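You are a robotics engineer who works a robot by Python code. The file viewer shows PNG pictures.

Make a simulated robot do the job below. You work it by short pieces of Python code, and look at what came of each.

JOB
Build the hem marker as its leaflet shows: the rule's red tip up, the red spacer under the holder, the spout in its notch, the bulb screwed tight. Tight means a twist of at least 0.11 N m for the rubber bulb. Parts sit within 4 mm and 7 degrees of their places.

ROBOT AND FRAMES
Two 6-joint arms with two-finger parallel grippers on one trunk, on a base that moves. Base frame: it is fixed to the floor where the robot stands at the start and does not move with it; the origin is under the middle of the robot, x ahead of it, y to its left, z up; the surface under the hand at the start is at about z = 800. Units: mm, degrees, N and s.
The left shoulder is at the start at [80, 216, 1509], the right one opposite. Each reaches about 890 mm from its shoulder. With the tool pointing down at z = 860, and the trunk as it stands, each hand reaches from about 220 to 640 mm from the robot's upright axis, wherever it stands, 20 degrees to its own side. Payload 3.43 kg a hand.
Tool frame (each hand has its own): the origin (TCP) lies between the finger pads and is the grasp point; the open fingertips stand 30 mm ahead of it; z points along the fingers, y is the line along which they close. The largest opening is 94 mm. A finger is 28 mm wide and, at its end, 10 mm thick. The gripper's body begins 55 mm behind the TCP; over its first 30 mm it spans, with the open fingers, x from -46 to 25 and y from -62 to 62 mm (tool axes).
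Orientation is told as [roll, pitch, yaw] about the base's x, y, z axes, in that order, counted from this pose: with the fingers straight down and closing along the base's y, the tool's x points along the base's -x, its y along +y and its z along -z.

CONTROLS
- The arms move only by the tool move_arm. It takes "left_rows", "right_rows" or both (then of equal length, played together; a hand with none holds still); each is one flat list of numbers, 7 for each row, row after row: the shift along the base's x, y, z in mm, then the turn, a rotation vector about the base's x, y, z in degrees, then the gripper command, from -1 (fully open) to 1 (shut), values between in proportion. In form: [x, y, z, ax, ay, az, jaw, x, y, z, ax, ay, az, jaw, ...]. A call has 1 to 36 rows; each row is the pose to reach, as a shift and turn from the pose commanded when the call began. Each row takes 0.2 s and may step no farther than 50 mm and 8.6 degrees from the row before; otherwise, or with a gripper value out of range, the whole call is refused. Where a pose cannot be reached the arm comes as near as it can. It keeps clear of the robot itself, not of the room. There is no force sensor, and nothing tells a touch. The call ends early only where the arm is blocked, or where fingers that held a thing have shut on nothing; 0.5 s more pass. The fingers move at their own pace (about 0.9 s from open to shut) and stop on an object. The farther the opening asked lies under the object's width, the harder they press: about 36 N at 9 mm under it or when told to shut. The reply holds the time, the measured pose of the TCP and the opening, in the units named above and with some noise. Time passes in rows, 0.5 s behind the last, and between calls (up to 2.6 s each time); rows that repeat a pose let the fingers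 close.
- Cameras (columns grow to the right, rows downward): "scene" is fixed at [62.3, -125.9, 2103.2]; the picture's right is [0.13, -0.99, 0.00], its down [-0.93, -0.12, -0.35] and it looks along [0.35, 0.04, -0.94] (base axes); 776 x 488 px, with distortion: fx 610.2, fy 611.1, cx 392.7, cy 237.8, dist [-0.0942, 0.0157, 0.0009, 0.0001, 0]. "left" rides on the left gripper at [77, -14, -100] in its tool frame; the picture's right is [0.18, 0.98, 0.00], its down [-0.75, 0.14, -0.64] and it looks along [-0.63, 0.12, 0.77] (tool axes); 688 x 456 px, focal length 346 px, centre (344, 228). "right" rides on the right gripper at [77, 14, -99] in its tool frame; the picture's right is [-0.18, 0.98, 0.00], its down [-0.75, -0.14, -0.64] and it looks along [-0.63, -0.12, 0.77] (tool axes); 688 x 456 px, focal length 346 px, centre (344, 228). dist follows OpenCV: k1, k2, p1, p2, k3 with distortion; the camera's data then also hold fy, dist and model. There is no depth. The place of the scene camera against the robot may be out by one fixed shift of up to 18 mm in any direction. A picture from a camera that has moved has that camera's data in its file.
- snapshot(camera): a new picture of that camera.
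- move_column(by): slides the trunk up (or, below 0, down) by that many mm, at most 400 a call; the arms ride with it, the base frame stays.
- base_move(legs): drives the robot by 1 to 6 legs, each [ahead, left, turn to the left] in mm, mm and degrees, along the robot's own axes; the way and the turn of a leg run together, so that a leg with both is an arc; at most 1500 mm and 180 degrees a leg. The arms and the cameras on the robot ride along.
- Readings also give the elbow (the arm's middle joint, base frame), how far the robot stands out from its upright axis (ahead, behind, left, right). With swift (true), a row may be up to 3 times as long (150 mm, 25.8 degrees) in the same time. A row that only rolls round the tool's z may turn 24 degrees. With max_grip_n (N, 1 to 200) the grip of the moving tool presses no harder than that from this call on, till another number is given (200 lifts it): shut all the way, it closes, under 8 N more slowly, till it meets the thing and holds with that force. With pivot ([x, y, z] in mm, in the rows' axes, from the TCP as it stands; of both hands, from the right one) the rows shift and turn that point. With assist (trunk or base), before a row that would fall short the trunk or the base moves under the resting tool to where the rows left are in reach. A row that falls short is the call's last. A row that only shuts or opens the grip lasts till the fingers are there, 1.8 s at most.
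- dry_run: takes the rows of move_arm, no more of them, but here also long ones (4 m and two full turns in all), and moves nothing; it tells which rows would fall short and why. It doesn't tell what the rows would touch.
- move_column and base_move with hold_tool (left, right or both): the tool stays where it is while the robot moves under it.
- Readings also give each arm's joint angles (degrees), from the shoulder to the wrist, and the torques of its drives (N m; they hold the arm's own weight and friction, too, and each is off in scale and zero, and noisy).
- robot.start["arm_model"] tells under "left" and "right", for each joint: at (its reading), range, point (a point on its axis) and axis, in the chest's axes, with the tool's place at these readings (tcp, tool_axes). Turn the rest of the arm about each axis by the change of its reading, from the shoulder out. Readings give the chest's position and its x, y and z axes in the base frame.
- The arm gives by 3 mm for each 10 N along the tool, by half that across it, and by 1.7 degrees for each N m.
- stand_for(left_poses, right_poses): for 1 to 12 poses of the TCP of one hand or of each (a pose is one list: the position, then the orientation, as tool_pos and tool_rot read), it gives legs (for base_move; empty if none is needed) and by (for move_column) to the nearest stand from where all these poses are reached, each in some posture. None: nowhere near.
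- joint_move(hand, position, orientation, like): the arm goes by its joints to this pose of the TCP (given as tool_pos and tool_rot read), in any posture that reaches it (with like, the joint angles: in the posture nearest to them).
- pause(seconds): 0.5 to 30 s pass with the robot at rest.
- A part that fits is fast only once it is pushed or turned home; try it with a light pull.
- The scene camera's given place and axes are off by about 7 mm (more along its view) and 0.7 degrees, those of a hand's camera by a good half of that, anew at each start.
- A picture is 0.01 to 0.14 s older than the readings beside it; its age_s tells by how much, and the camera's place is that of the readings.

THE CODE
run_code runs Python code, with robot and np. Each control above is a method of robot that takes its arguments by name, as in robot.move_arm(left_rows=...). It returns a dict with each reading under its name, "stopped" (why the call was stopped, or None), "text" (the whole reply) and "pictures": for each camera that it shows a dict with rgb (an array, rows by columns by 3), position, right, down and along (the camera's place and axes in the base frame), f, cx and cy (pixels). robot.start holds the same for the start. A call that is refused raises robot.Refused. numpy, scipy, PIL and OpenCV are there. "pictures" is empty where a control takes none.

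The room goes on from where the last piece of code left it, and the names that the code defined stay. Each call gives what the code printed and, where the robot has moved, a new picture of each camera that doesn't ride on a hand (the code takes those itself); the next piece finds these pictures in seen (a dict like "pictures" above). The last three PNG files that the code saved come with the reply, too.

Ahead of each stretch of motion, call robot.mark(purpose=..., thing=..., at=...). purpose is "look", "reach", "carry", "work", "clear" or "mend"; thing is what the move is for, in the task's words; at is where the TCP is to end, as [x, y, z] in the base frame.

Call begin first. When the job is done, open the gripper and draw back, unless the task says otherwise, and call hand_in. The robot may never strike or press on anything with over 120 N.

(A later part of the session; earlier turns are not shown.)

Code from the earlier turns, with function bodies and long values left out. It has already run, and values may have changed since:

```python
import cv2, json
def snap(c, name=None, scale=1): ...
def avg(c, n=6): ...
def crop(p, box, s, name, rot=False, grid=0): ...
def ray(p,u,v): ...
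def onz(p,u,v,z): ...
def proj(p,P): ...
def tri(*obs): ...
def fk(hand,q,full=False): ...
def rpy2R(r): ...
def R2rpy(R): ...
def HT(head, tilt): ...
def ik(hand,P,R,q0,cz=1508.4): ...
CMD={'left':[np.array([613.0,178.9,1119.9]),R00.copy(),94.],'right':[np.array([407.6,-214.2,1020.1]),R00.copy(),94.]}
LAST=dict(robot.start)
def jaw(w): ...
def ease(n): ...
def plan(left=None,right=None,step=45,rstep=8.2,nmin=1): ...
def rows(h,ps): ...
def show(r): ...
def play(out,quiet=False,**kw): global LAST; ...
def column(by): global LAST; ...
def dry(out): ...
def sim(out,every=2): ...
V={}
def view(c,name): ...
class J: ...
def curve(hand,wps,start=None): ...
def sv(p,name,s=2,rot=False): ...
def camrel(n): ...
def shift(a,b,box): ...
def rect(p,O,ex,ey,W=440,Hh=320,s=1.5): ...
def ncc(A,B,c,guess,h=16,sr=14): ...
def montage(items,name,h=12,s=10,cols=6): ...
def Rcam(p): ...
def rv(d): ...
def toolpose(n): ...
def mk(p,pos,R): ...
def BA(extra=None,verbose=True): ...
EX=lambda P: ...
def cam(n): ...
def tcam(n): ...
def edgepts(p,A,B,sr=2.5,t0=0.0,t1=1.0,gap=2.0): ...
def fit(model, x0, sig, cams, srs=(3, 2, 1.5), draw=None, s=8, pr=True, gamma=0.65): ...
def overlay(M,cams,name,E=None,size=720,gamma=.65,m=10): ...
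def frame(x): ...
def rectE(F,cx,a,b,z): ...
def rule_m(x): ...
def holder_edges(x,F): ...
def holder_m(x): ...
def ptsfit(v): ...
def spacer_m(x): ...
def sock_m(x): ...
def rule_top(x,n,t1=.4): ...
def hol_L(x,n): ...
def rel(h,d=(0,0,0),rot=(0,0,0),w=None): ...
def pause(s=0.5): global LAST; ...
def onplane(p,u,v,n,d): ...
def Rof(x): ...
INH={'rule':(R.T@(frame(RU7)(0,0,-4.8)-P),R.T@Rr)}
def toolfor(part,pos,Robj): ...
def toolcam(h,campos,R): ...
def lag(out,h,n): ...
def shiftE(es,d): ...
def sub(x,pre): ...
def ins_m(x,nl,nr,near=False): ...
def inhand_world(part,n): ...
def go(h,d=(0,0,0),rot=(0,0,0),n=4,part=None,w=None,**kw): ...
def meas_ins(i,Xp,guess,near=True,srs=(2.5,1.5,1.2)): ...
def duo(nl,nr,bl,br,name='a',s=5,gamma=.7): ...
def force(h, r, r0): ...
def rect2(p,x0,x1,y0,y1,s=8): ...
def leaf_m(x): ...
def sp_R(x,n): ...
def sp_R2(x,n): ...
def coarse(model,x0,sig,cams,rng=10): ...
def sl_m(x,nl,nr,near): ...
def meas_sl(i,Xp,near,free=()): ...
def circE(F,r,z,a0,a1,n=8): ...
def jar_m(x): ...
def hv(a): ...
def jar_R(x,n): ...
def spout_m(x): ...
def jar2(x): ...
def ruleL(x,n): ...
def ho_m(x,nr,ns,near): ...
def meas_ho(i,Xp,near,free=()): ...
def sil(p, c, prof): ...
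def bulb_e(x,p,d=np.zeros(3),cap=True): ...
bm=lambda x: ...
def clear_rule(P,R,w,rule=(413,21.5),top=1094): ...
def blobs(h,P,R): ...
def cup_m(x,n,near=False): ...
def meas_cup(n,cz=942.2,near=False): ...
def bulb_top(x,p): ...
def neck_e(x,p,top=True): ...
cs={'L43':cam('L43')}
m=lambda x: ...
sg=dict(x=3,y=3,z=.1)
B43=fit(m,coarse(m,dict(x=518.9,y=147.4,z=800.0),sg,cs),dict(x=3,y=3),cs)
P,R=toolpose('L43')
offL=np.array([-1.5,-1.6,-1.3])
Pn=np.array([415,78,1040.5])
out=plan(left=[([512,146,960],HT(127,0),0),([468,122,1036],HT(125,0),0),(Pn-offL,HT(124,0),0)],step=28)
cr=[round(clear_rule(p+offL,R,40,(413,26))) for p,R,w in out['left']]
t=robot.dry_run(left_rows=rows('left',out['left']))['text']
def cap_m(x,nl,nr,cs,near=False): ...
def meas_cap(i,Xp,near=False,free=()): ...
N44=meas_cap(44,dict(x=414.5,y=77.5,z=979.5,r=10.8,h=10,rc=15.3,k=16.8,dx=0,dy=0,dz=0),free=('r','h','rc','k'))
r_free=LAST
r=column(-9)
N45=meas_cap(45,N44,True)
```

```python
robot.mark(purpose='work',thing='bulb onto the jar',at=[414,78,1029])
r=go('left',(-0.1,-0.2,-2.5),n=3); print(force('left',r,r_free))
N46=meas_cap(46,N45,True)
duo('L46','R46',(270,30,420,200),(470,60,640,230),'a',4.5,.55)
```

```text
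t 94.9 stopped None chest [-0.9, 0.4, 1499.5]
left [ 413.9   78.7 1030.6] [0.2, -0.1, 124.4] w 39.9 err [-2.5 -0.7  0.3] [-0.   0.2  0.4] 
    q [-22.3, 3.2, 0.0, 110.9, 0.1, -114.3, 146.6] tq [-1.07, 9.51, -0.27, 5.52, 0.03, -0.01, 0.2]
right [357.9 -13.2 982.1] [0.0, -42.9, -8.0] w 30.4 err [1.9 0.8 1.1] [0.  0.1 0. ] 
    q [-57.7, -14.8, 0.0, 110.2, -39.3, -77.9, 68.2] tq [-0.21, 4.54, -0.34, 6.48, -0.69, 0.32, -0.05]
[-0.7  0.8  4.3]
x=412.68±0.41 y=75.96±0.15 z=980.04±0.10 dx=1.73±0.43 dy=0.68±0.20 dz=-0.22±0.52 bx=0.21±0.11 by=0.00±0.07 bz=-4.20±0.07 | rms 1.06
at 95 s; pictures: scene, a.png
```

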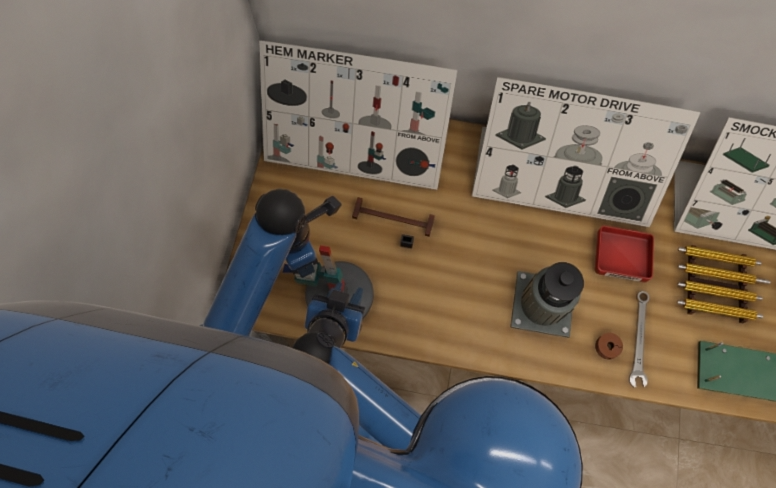

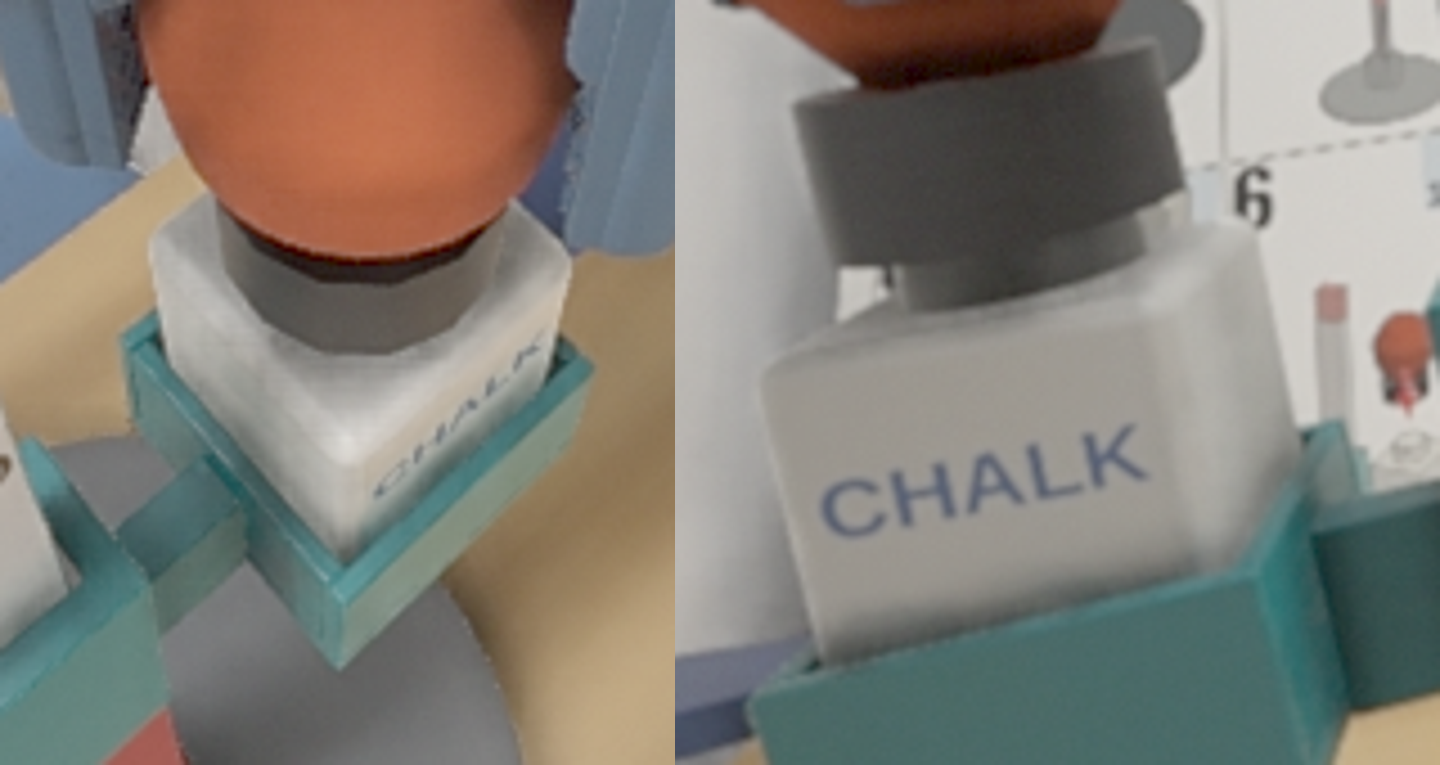

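```python
def tipm(x,n):
    F=frame(x); top=rectE(F,0,9.9,17.8,0); lo=rectE(F,0,9.9,17.8,-22.7)
    return {n:[top[0],top[2],top[3],lo[1],(top[1][0],lo[1][0]),(top[2][0],lo[2][0])]}
cs={'L46':cam('L46')}; sg=dict(x=4,y=4,z=1); c0_=onz(cam('L44'),531,243,1094)
TI=fit(lambda x:tipm(x,'L46'),coarse(lambda x:tipm(x,'L46'),dict(x=c0_[0],y=c0_[1],z=1094,yaw=-3.5),sg,cs,rng=20),dict(sg,yaw=2),cs)
P,R=toolpose('L46'); print(P,[(h,round(clear_rule(P-[0,0,5],HT(h,0),50,(TI['x'],TI['y'])),1)) for h in (135,130,125,120,86,55,50,45,40)])
assert clear_rule(P,HT(48,0),40,(TI['x'],TI['y']))>3.5
robot.mark(purpose='work',thing='screw the bulb on',at=[414,78,1029])
r_pre=LAST
r=play({'left':[rel('left',np.array([0.8,0.5,-0.5])*f,(0,0,-76*f)) for f in (.1,.3,.52,.74,.92,1)]}); print(force('left',r,r_free))
view('left','L47'); view('right','R47')
duo('R46','R47',(470,60,640,230),(470,60,640,230),'a',4.5,.55); sv(V['L47'],'b',1.5)
```

```text
x=413.26±0.08 y=25.10±0.03 z=1093.18±0.07 yaw=-4.30±0.33 | rms 1.14
[ 413.6   77.9 1030.4] [(135, np.float64(1.6)), (130, np.float64(4.5)), (125, np.float64(7.3)), (120, np.float64(9.7)), (86, np.float64(13.4)), (55, np.float64(7.7)), (50, np.float64(5.0)), (45, np.float64(2.1)), (40, np.float64(0.0))]
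t 96.6 stopped None chest [-0.7, 0.1, 1499.4]
left [ 414.1   77.8 1031.3] [-0.1, -0.2, 48.0] w 39.9 err [-3.1 -2.1  1.5] [ 0.1 -0.2 -0. ] 
    q [-22.2, 3.1, 0.0, 110.9, 0.0, -113.8, 70.2] tq [-0.34, 8.95, -0.35, 5.43, 0.13, -0.42, 0.15]
right [358.  -13.4 982. ] [0.0, -42.9, -8.1] w 30.4 err [2.  0.6 1. ] [ 0.   0.1 -0.1] 
    q [-57.7, -14.8, 0.0, 110.2, -39.3, -77.9, 68.2] tq [-0.13, 4.6, -0.26, 6.83, -0.7, 0.32, -0.05]
[1.2 0.4 3.7]
at 97 s; pictures: scene, a.png, b.png
```

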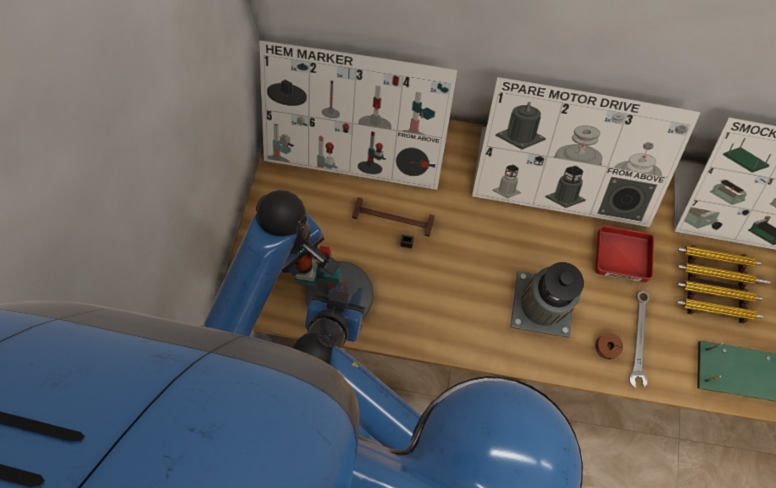

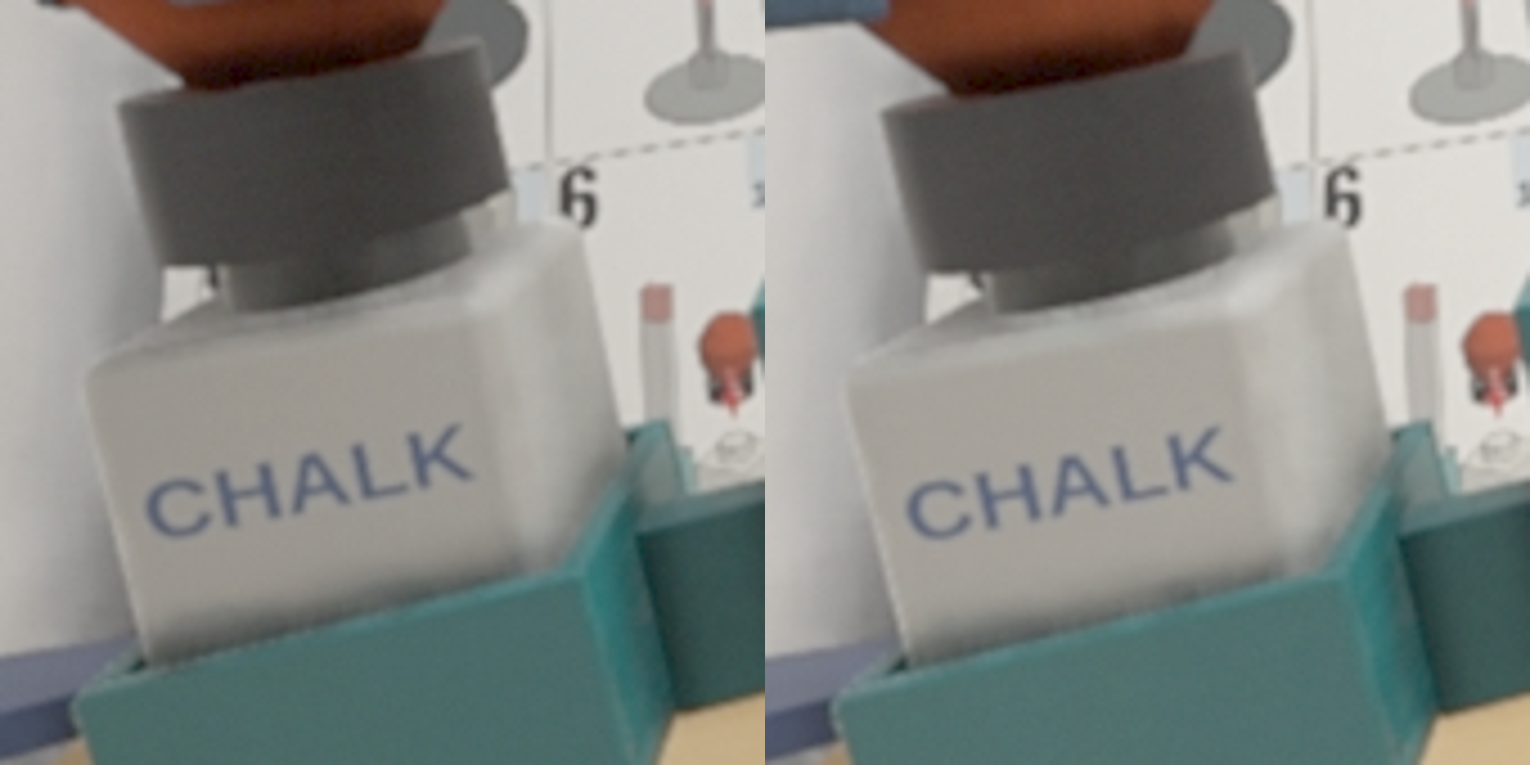

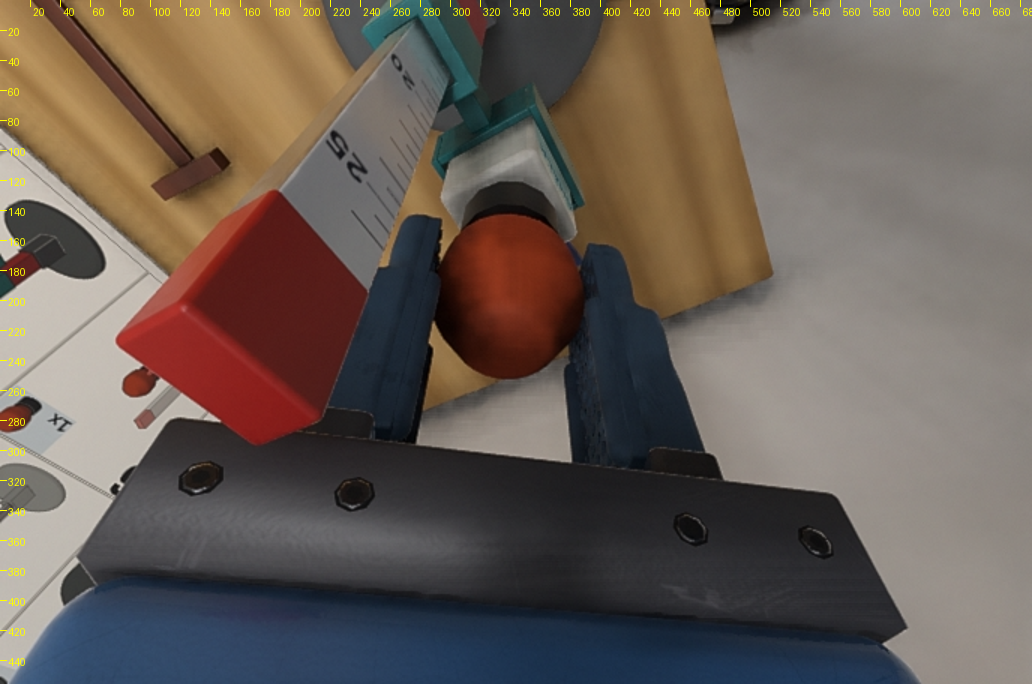

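```python
def track(a,b,box,mode=cv2.MOTION_TRANSLATION):
    A=np.sqrt(cv2.cvtColor(V[a]['rgb'],cv2.COLOR_RGB2GRAY).astype(np.float32)); B=np.sqrt(cv2.cvtColor(V[b]['rgb'],cv2.COLOR_RGB2GRAY).astype(np.float32))
    T=A[box[1]:box[3],box[0]:box[2]]; m=cv2.matchTemplate(B[max(0,box[1]-20):box[3]+20,box[0]-20:box[2]+20],T,cv2.TM_CCOEFF_NORMED); j,i=np.unravel_index(m.argmax(),m.shape)
    W=np.array([[1,0,box[0]-20+i],[0,1,max(0,box[1]-20)+j]],np.float32)
    try: _,W=cv2.findTransformECC(T,B,W,mode,(3,50,1e-5),None,3)
    except cv2.error: pass
    return np.round(W[:,2]-box[:2],2)
def capz(n,z0):
    p=cam('R47'); p=dict(p,rgb=V[n]['rgb']); p.pop('_f',None)
    def m(x):
        b=np.array([413,x['y'],x['z']]); a=np.degrees(np.arctan2(*(p['position']-b)[[1,0]]))
        return {n:sil(p,b,[(15.4,0),(15.4,14)])+circE(lambda *q:b+q,15.4,0,a-80,a-50,1)+circE(lambda *q:b+q,15.4,0,a+50,a+80,1)+circE(lambda *q:b+q,15.4,0,a-48,a+48,4)}
    sg=dict(y=3,z=3); x=fit(m,coarse(m,dict(y=76,z=z0),sg,{n:p},rng=5),sg,{n:p},srs=(2,1.3),pr=False); return round(x['y'],2),round(x['z'],2)
print(capz('R46',975.8),capz('R47',975.1),track('R47','R46',(525,95,615,145)))
TURN=76; IDX=47; ZC=capz('R47',975.1)[1]
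def turn_rows(deg,dz,fr=(.12,.37,.63,.88,1)): 
    P,R,w=CMD['left']; return [(P+[0,0,dz*f],rv([0,0,-deg*f])@R,0) for f in fr]
def report():
    global IDX,ZC
    IDX+=1; view('left',f'L{IDX}'); view('right',f'R{IDX}'); c=capz(f'R{IDX}',ZC-.5); ZC=c[1]; r=LAST
    print(IDX,'turn',TURN,'cap',c,'jar',track('R47',f'R{IDX}',(525,95,615,145)).tolist(),'spacer',track('R47',f'R{IDX}',(375,20,465,110)).tolist(),'tq7',r['left_joint torques'][6],'w',r['left_gripper_width'],r['left_tool_pos'],r['left_tool_rot'],force('left',r,r_free),r['stopped'])
def stroke(deg=78,grip=5.5,dz=-0.7,up=(0,0,0)):
    global TURN
    P,R,_=CMD['left']; back=126.5-R2rpy(R)[2]; P2=P+up; R2=rv([0,0,back])@R
    ps=[(P,R,50)]+[(P+np.array(up)*f,rv([0,0,back*f])@R,50) for f in (.2,.5,.8,1)]+[(P2,R2,0)]+[(P2+[0,0,dz*f],rv([0,0,-deg*f])@R2,0) for f in (.12,.37,.63,.88,1)]
    play({'left':ps},quiet=True,max_grip_n=grip); TURN+=deg; report()
stroke(up=(-0.5,-0.7,1.2))
duo('R47',f'R{IDX}',(470,60,640,230),(470,60,640,230),'a',4.5,.55)
```

```text
(75.61, 975.76) (75.81, 975.17) [-1.1  0.6]
48 turn 154 cap (77.97, 975.22) jar [4.75, 0.14] spacer [-0.14, -0.4] tq7 0.08 w 40.0 [414.5, 78.9, 1030.4] [-0.5, 0.1, 48.4] [ 2.8 -2.   1.1] None
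at 101 s; pictures: scene, a.png
```

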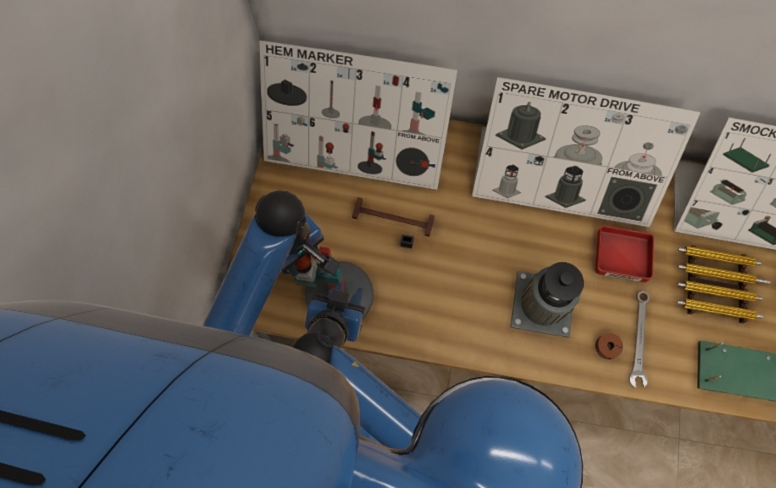

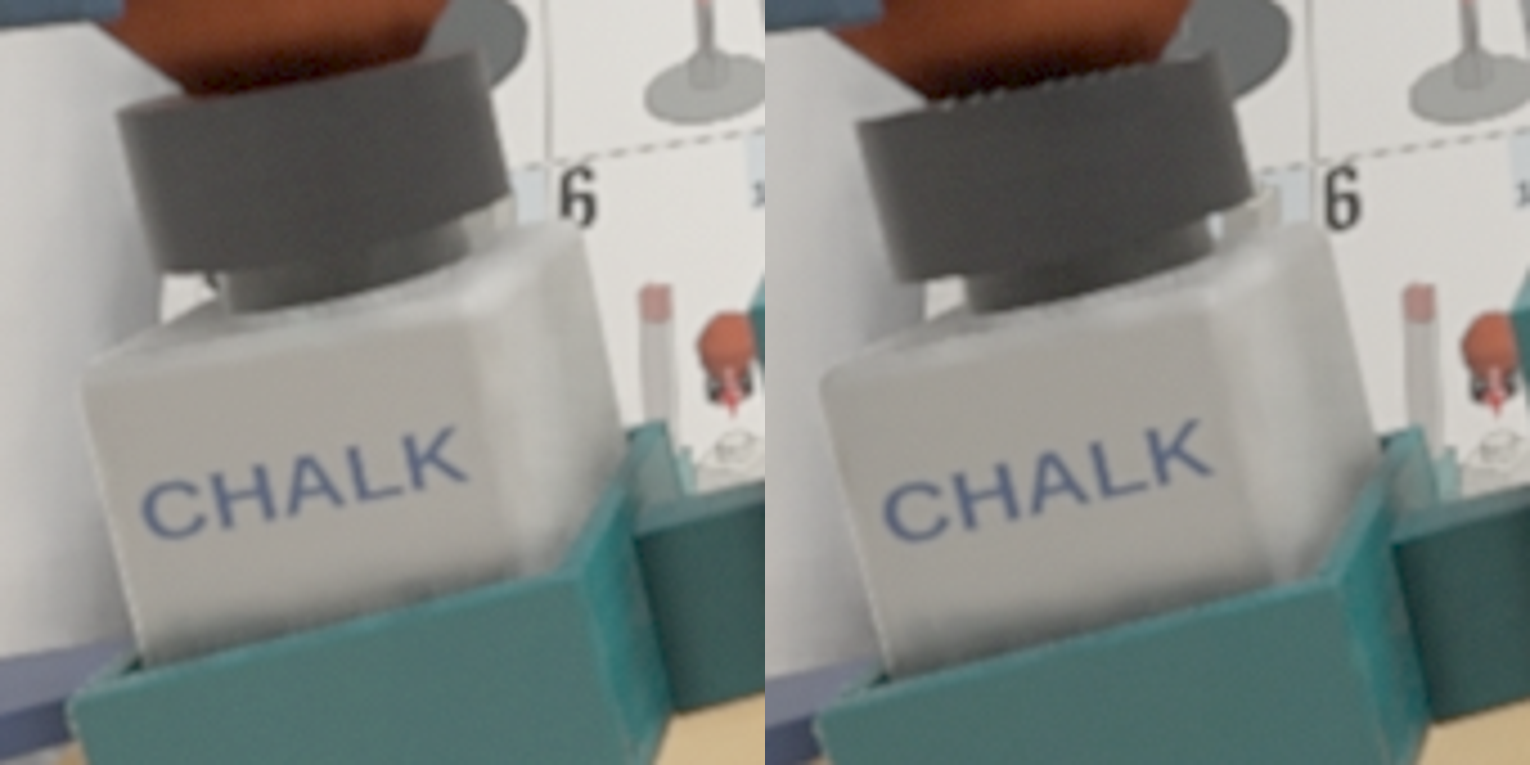

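```python
import inspect
print(CMD['left'][0], R2rpy(CMD['left'][1]), CMD['left'][2], TURN, IDX)
```

```text
[ 416.7   79.2 1030.3] [ 0.   0.  48.5] 0 154 48
at 101 s; pictures: none, as the robot has not moved
```

```python
robot.mark(purpose='work', thing='screw the bulb on', at=[416,79,1030])
stroke()
duo('R47',f'R{IDX}',(470,60,640,230),(470,60,640,230),'a',4.5,.55)
```

```text
49 turn 232 cap (77.36, 974.83) jar [3.86, 0.78] spacer [-0.32, -0.44] tq7 0.06 w 40.0 [415.0, 78.5, 1030.4] [-0.4, 0.0, 48.3] [ 1.4 -1.7  4. ] None
at 105 s; pictures: scene, a.png
```

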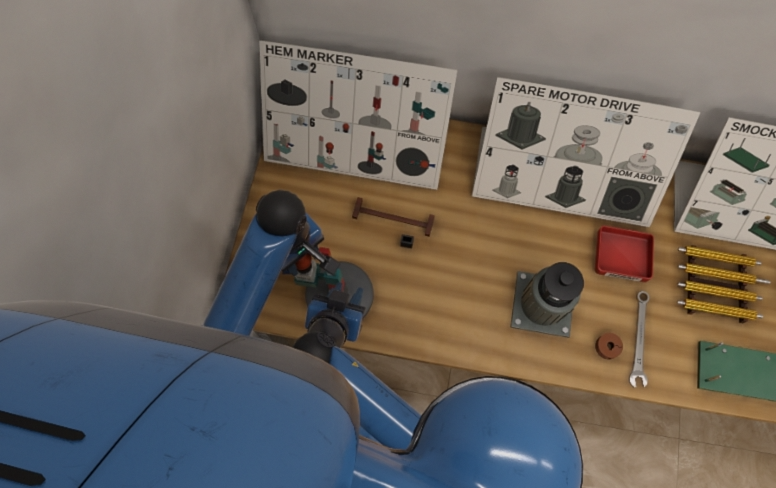

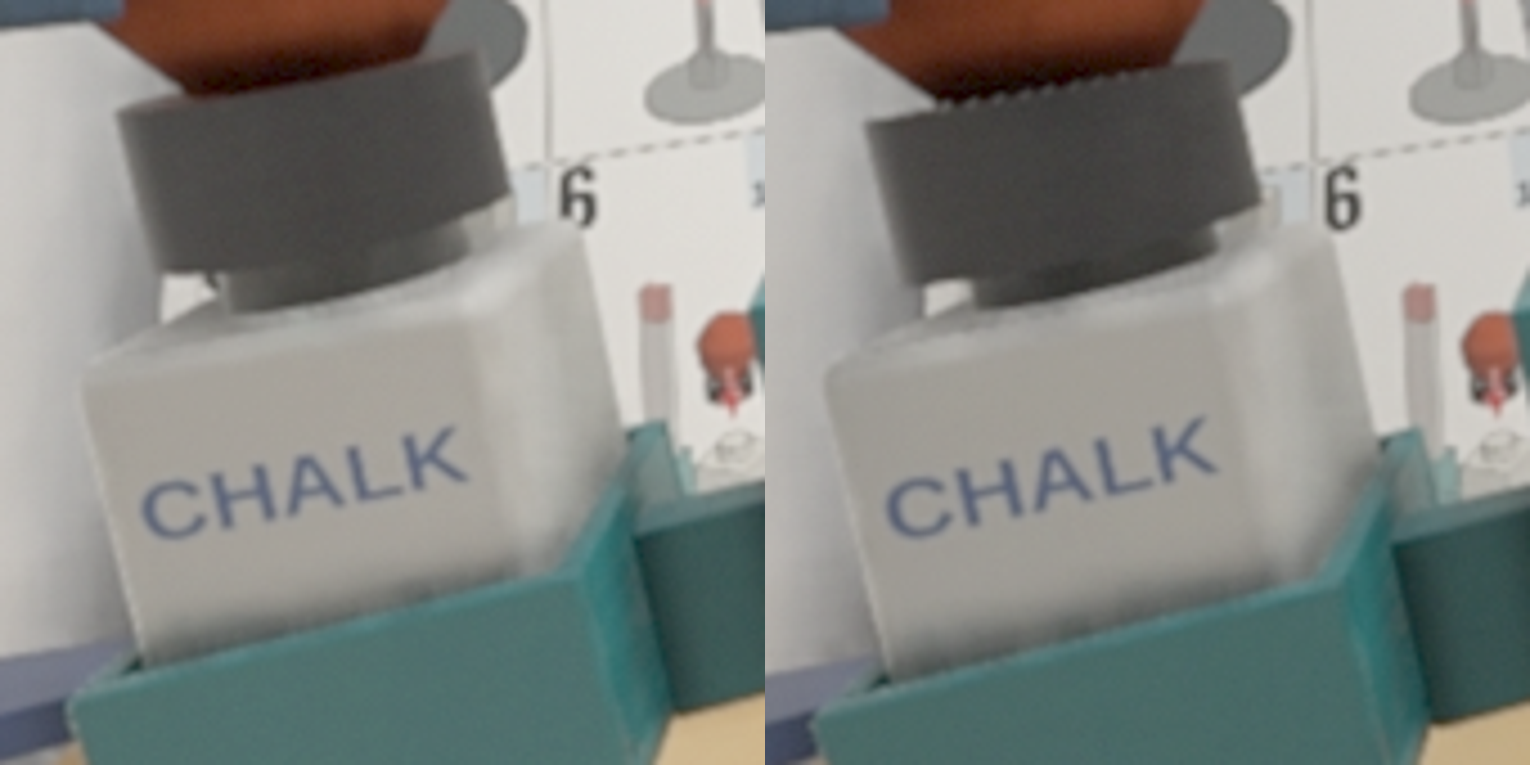

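```python
stroke()
if LAST['left_joint torques'][6]>0.0: stroke()
duo('R49',f'R{IDX}',(470,60,640,230),(470,60,640,230),'a',4.5,.55)
```

```text
50 turn 310 cap (77.8, 971.95) jar [4.82, 1.24] spacer [-0.33, -0.52] tq7 0.16 w 39.5 [415.8, 76.5, 1029.3] [-0.2, 0.1, 48.4] [ 2.2 -2.4  1.2] None
51 turn 388 cap (77.44, 971.59) jar [4.34, 0.48] spacer [-0.42, -0.42] tq7 0.16 w 40.2 [415.1, 77.3, 1026.9] [-0.4, 0.0, 48.5] [ 0.5 -0.5  2.4] None
at 114 s; pictures: scene, a.png
```

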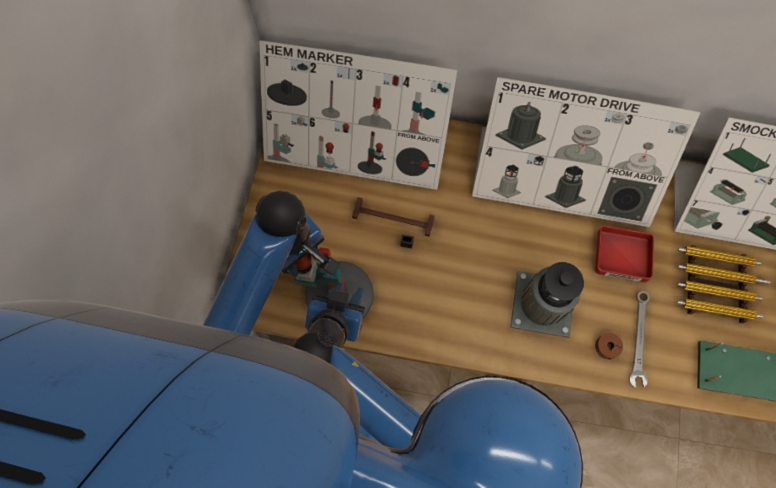

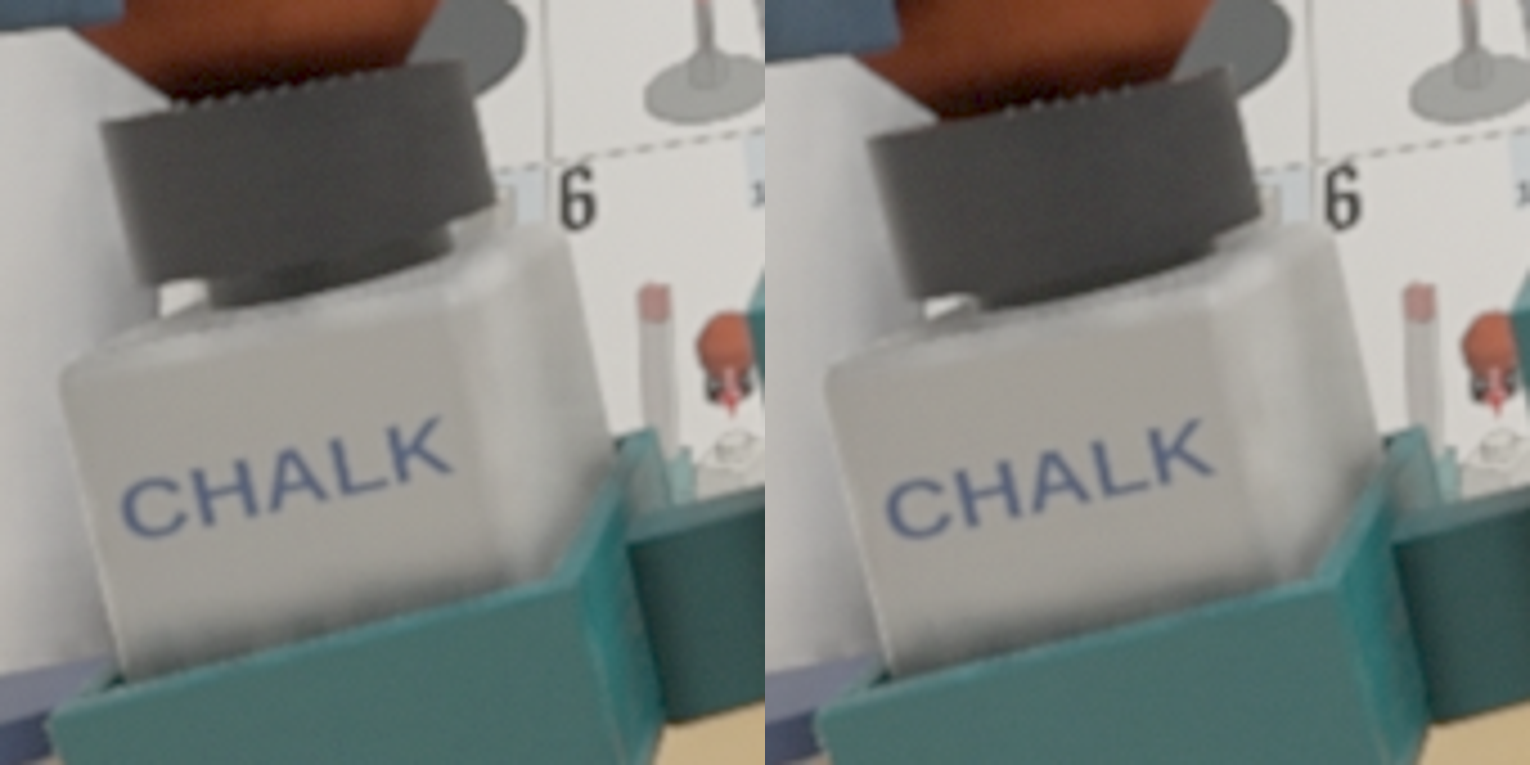

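```python
for z in (1030,1026,1023):
    print(z,[ (h,clear_rule(np.array([415,77.,z]),HT(h,0),w,(413.3,25.1))) for h,w in ((48,40),(48,50),(127,50))])
```

```text
1030 [(48, np.float64(4.115273261173321)), (48, np.float64(4.115273261173321)), (127, np.float64(4.688804561319923))]
1026 [(48, np.float64(4.115273261173321)), (48, np.float64(4.115273261173321)), (127, np.float64(4.688804561319923))]
1023 [(48, np.float64(4.115273261173321)), (48, np.float64(4.115273261173321)), (127, np.float64(4.688804561319923))]
at 114 s; pictures: none, as the robot has not moved
```

```python
robot.mark(purpose='work', thing='screw the bulb on', at=[416,79,1027])
stroke()
duo('R51',f'R{IDX}',(470,60,640,230),(470,60,640,230),'a',4.5,.55)
```

```text
52 turn 466 cap (76.87, 971.95) jar [3.56, 1.46] spacer [-0.32, -0.48] tq7 0.11 w 40.2 [414.6, 75.9, 1027.7] [-0.3, -0.1, 48.4] [ 2.4 -2.1  1.6] None
at 118 s; pictures: scene, a.png
```

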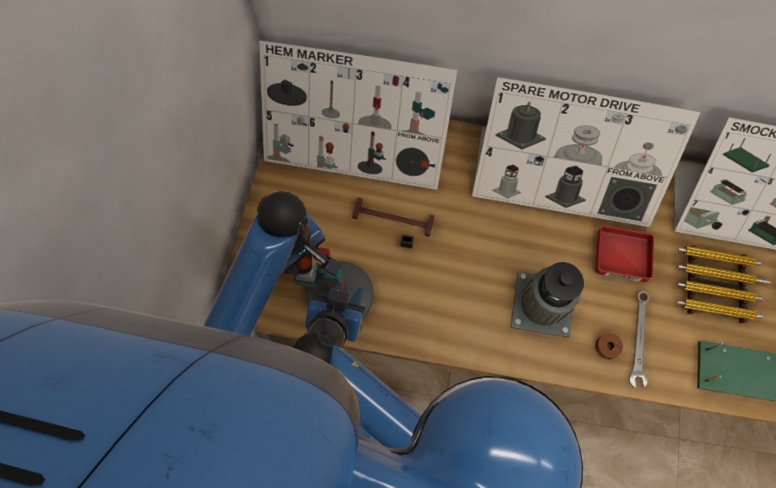

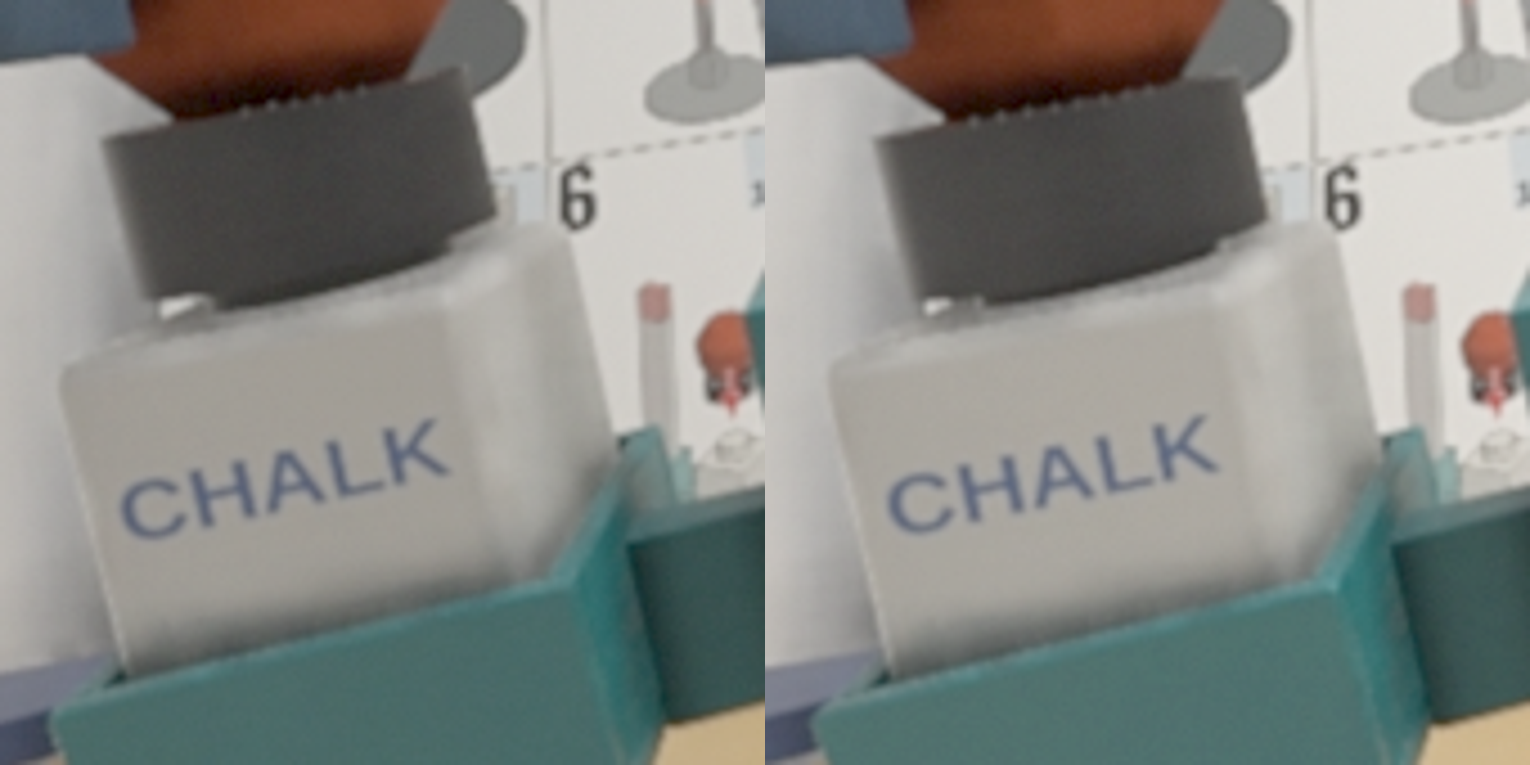

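```python
def loaded():
    s=track('R47',f'R{IDX}',(375,20,465,110))
    return LAST['left_joint torques'][6]<0.03 or np.linalg.norm(s)>2.5 or LAST['stopped']
def part(deg=26,dz=-0.22,grip=5.5):
    global TURN
    play({'left':turn_rows(deg,dz,(.5,1))},quiet=True,max_grip_n=grip); TURN+=deg; report()
def regrip_part(deg=26,dz=-0.22,grip=5.5):
    global TURN
    P,R,_=CMD['left']; back=126.5-R2rpy(R)[2]; R2=rv([0,0,back])@R
    ps=[(P,R,50)]+[(P,rv([0,0,back*f])@R,50) for f in (.2,.5,.8,1)]+[(P,R2,0)]+[(P+[0,0,dz*f],rv([0,0,-deg*f])@R2,0) for f in (.5,1)]
    play({'left':ps},quiet=True,max_grip_n=grip); TURN+=deg; report()
def careful_stroke(grip=5.5):
    regrip_part(grip=grip)
    for k in range(2):
        if loaded(): return True
        part(grip=grip)
    return loaded()
print(careful_stroke())
duo('R52',f'R{IDX}',(470,60,640,230),(470,60,640,230),'a',4.5,.55)
```

```text
53 turn 492 cap (78.74, 970.59) jar [5.55, -2.86] spacer [-0.62, -0.44] tq7 0.18 w 39.8 [413.1, 78.7, 1026.8] [-0.2, 0.1, 100.3] [-0.4  0.2  0.9] None
54 turn 518 cap (78.59, 971.47) jar [6.36, -0.91] spacer [-0.2, -0.49] tq7 0.19 w 39.8 [414.0, 78.3, 1025.7] [-0.4, 0.3, 74.4] [ 0.8 -0.8  2.4] None
55 turn 544 cap (77.34, 971.68) jar [4.05, 0.55] spacer [-0.61, -0.43] tq7 0.1 w 40.2 [414.0, 77.1, 1026.5] [-0.5, 0.2, 48.5] [ 2.6 -1.2  1.6] None
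None
at 124 s; pictures: scene, a.png
```

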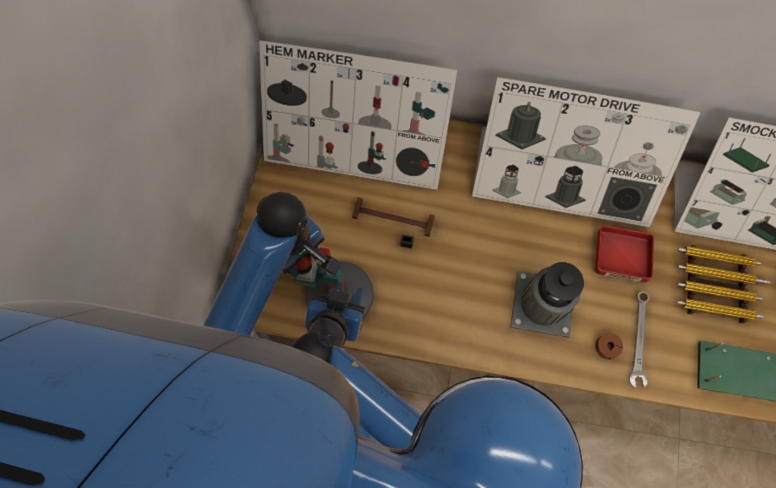

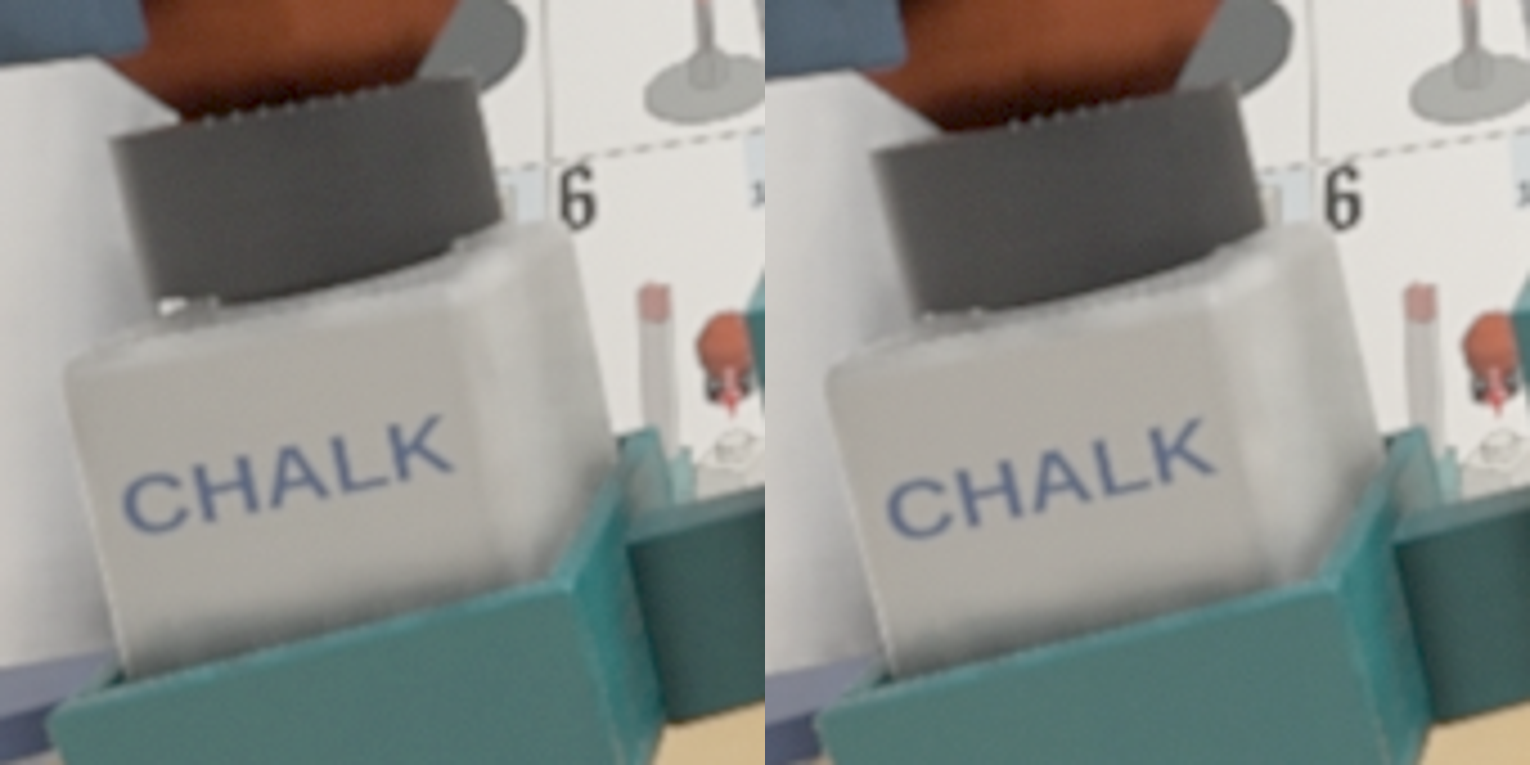

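```python
print(careful_stroke())
duo('R55',f'R{IDX}',(470,60,640,230),(470,60,640,230),'a',4.5,.55)
```

```text
56 turn 570 cap (78.35, 970.53) jar [5.41, -2.58] spacer [-0.64, -0.42] tq7 0.08 w 39.9 [414.4, 77.2, 1026.4] [-0.2, 0.1, 100.6] [3.  0.1 2.2] None
57 turn 596 cap (77.65, 971.34) jar [4.73, -0.37] spacer [-0.56, -0.42] tq7 0.14 w 39.9 [414.5, 77.6, 1025.3] [0.0, 0.2, 74.3] [ 1.6 -0.   2.4] None
58 turn 622 cap (77.41, 971.56) jar [4.5, 0.49] spacer [-0.24, -0.47] tq7 0.13 w 39.9 [414.9, 78.2, 1025.7] [-0.5, 0.1, 48.4] [ 2.7 -1.1  3.8] None
None
at 129 s; pictures: scene, a.png
```

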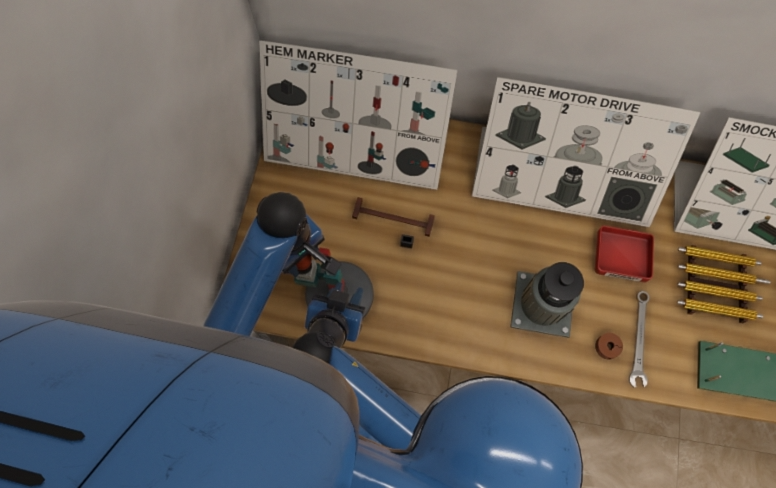

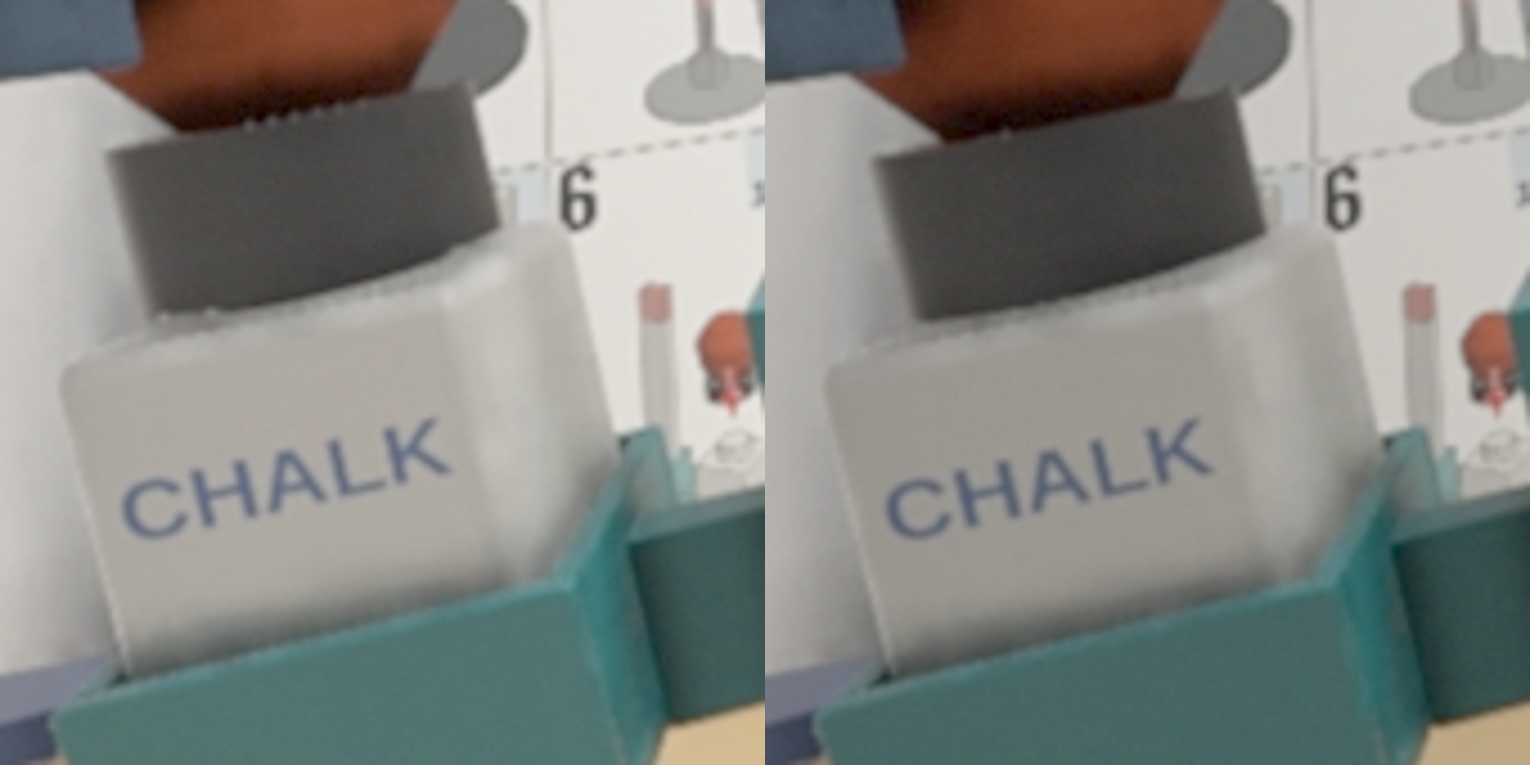

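```python
print(careful_stroke())
duo('R58',f'R{IDX}',(470,60,640,230),(470,60,640,230),'a',4.5,.55)
```

```text
59 turn 648 cap (77.9, 970.82) jar [4.9, -1.55] spacer [-0.83, -0.36] tq7 0.14 w 40.0 [414.2, 77.5, 1025.8] [-0.2, 0.3, 100.4] [ 0.4  0.  -0.1] None
60 turn 674 cap (77.84, 970.71) jar [4.74, -1.32] spacer [-0.61, -0.44] tq7 0.1 w 40.0 [414.6, 77.6, 1025.3] [-0.1, 0.0, 74.5] [ 0.  -0.4  1.7] None
61 turn 700 cap (77.4, 971.0) jar [5.09, 0.21] spacer [-0.17, -0.47] tq7 0.07 w 40.0 [414.8, 77.3, 1024.5] [-0.5, 0.0, 48.6] [ 1.2 -1.3  0.8] None
None
at 136 s; pictures: scene, a.png
```

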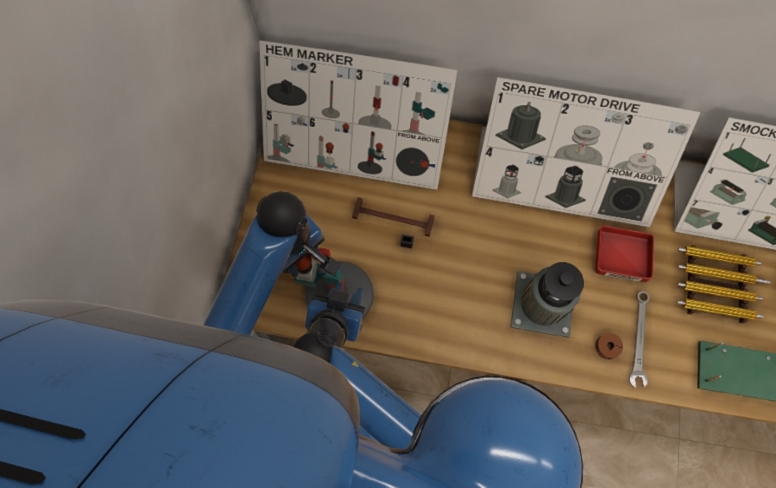

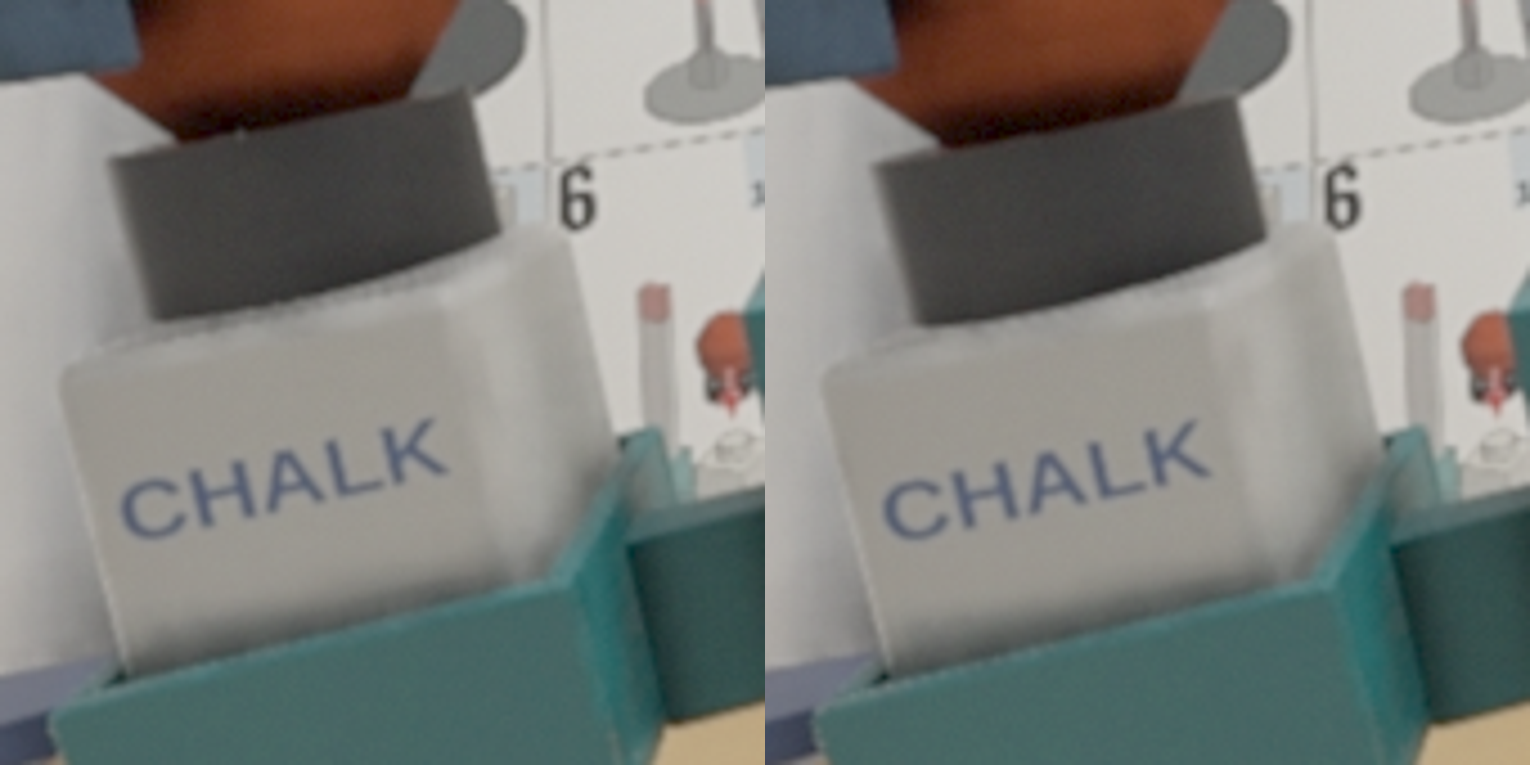

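```python
regrip_part(grip=6.5)
if not loaded(): part(20,-0.1,6.5)
duo('R61',f'R{IDX}',(470,60,640,230),(470,60,640,230),'a',4.5,.55)
sv(V[f'R{IDX}'],'b',1.5); sv(V[f'L{IDX}'],'c',1.5)
```

```text
62 turn 726 cap (77.89, 970.02) jar [6.36, -1.52] spacer [0.43, -0.52] tq7 -0.12 w 40.0 [414.6, 78.4, 1025.7] [-0.2, 0.3, 101.0] [ 2.5 -0.7  1.6] None
at 139 s; pictures: scene, a.png, b.png, c.png
```

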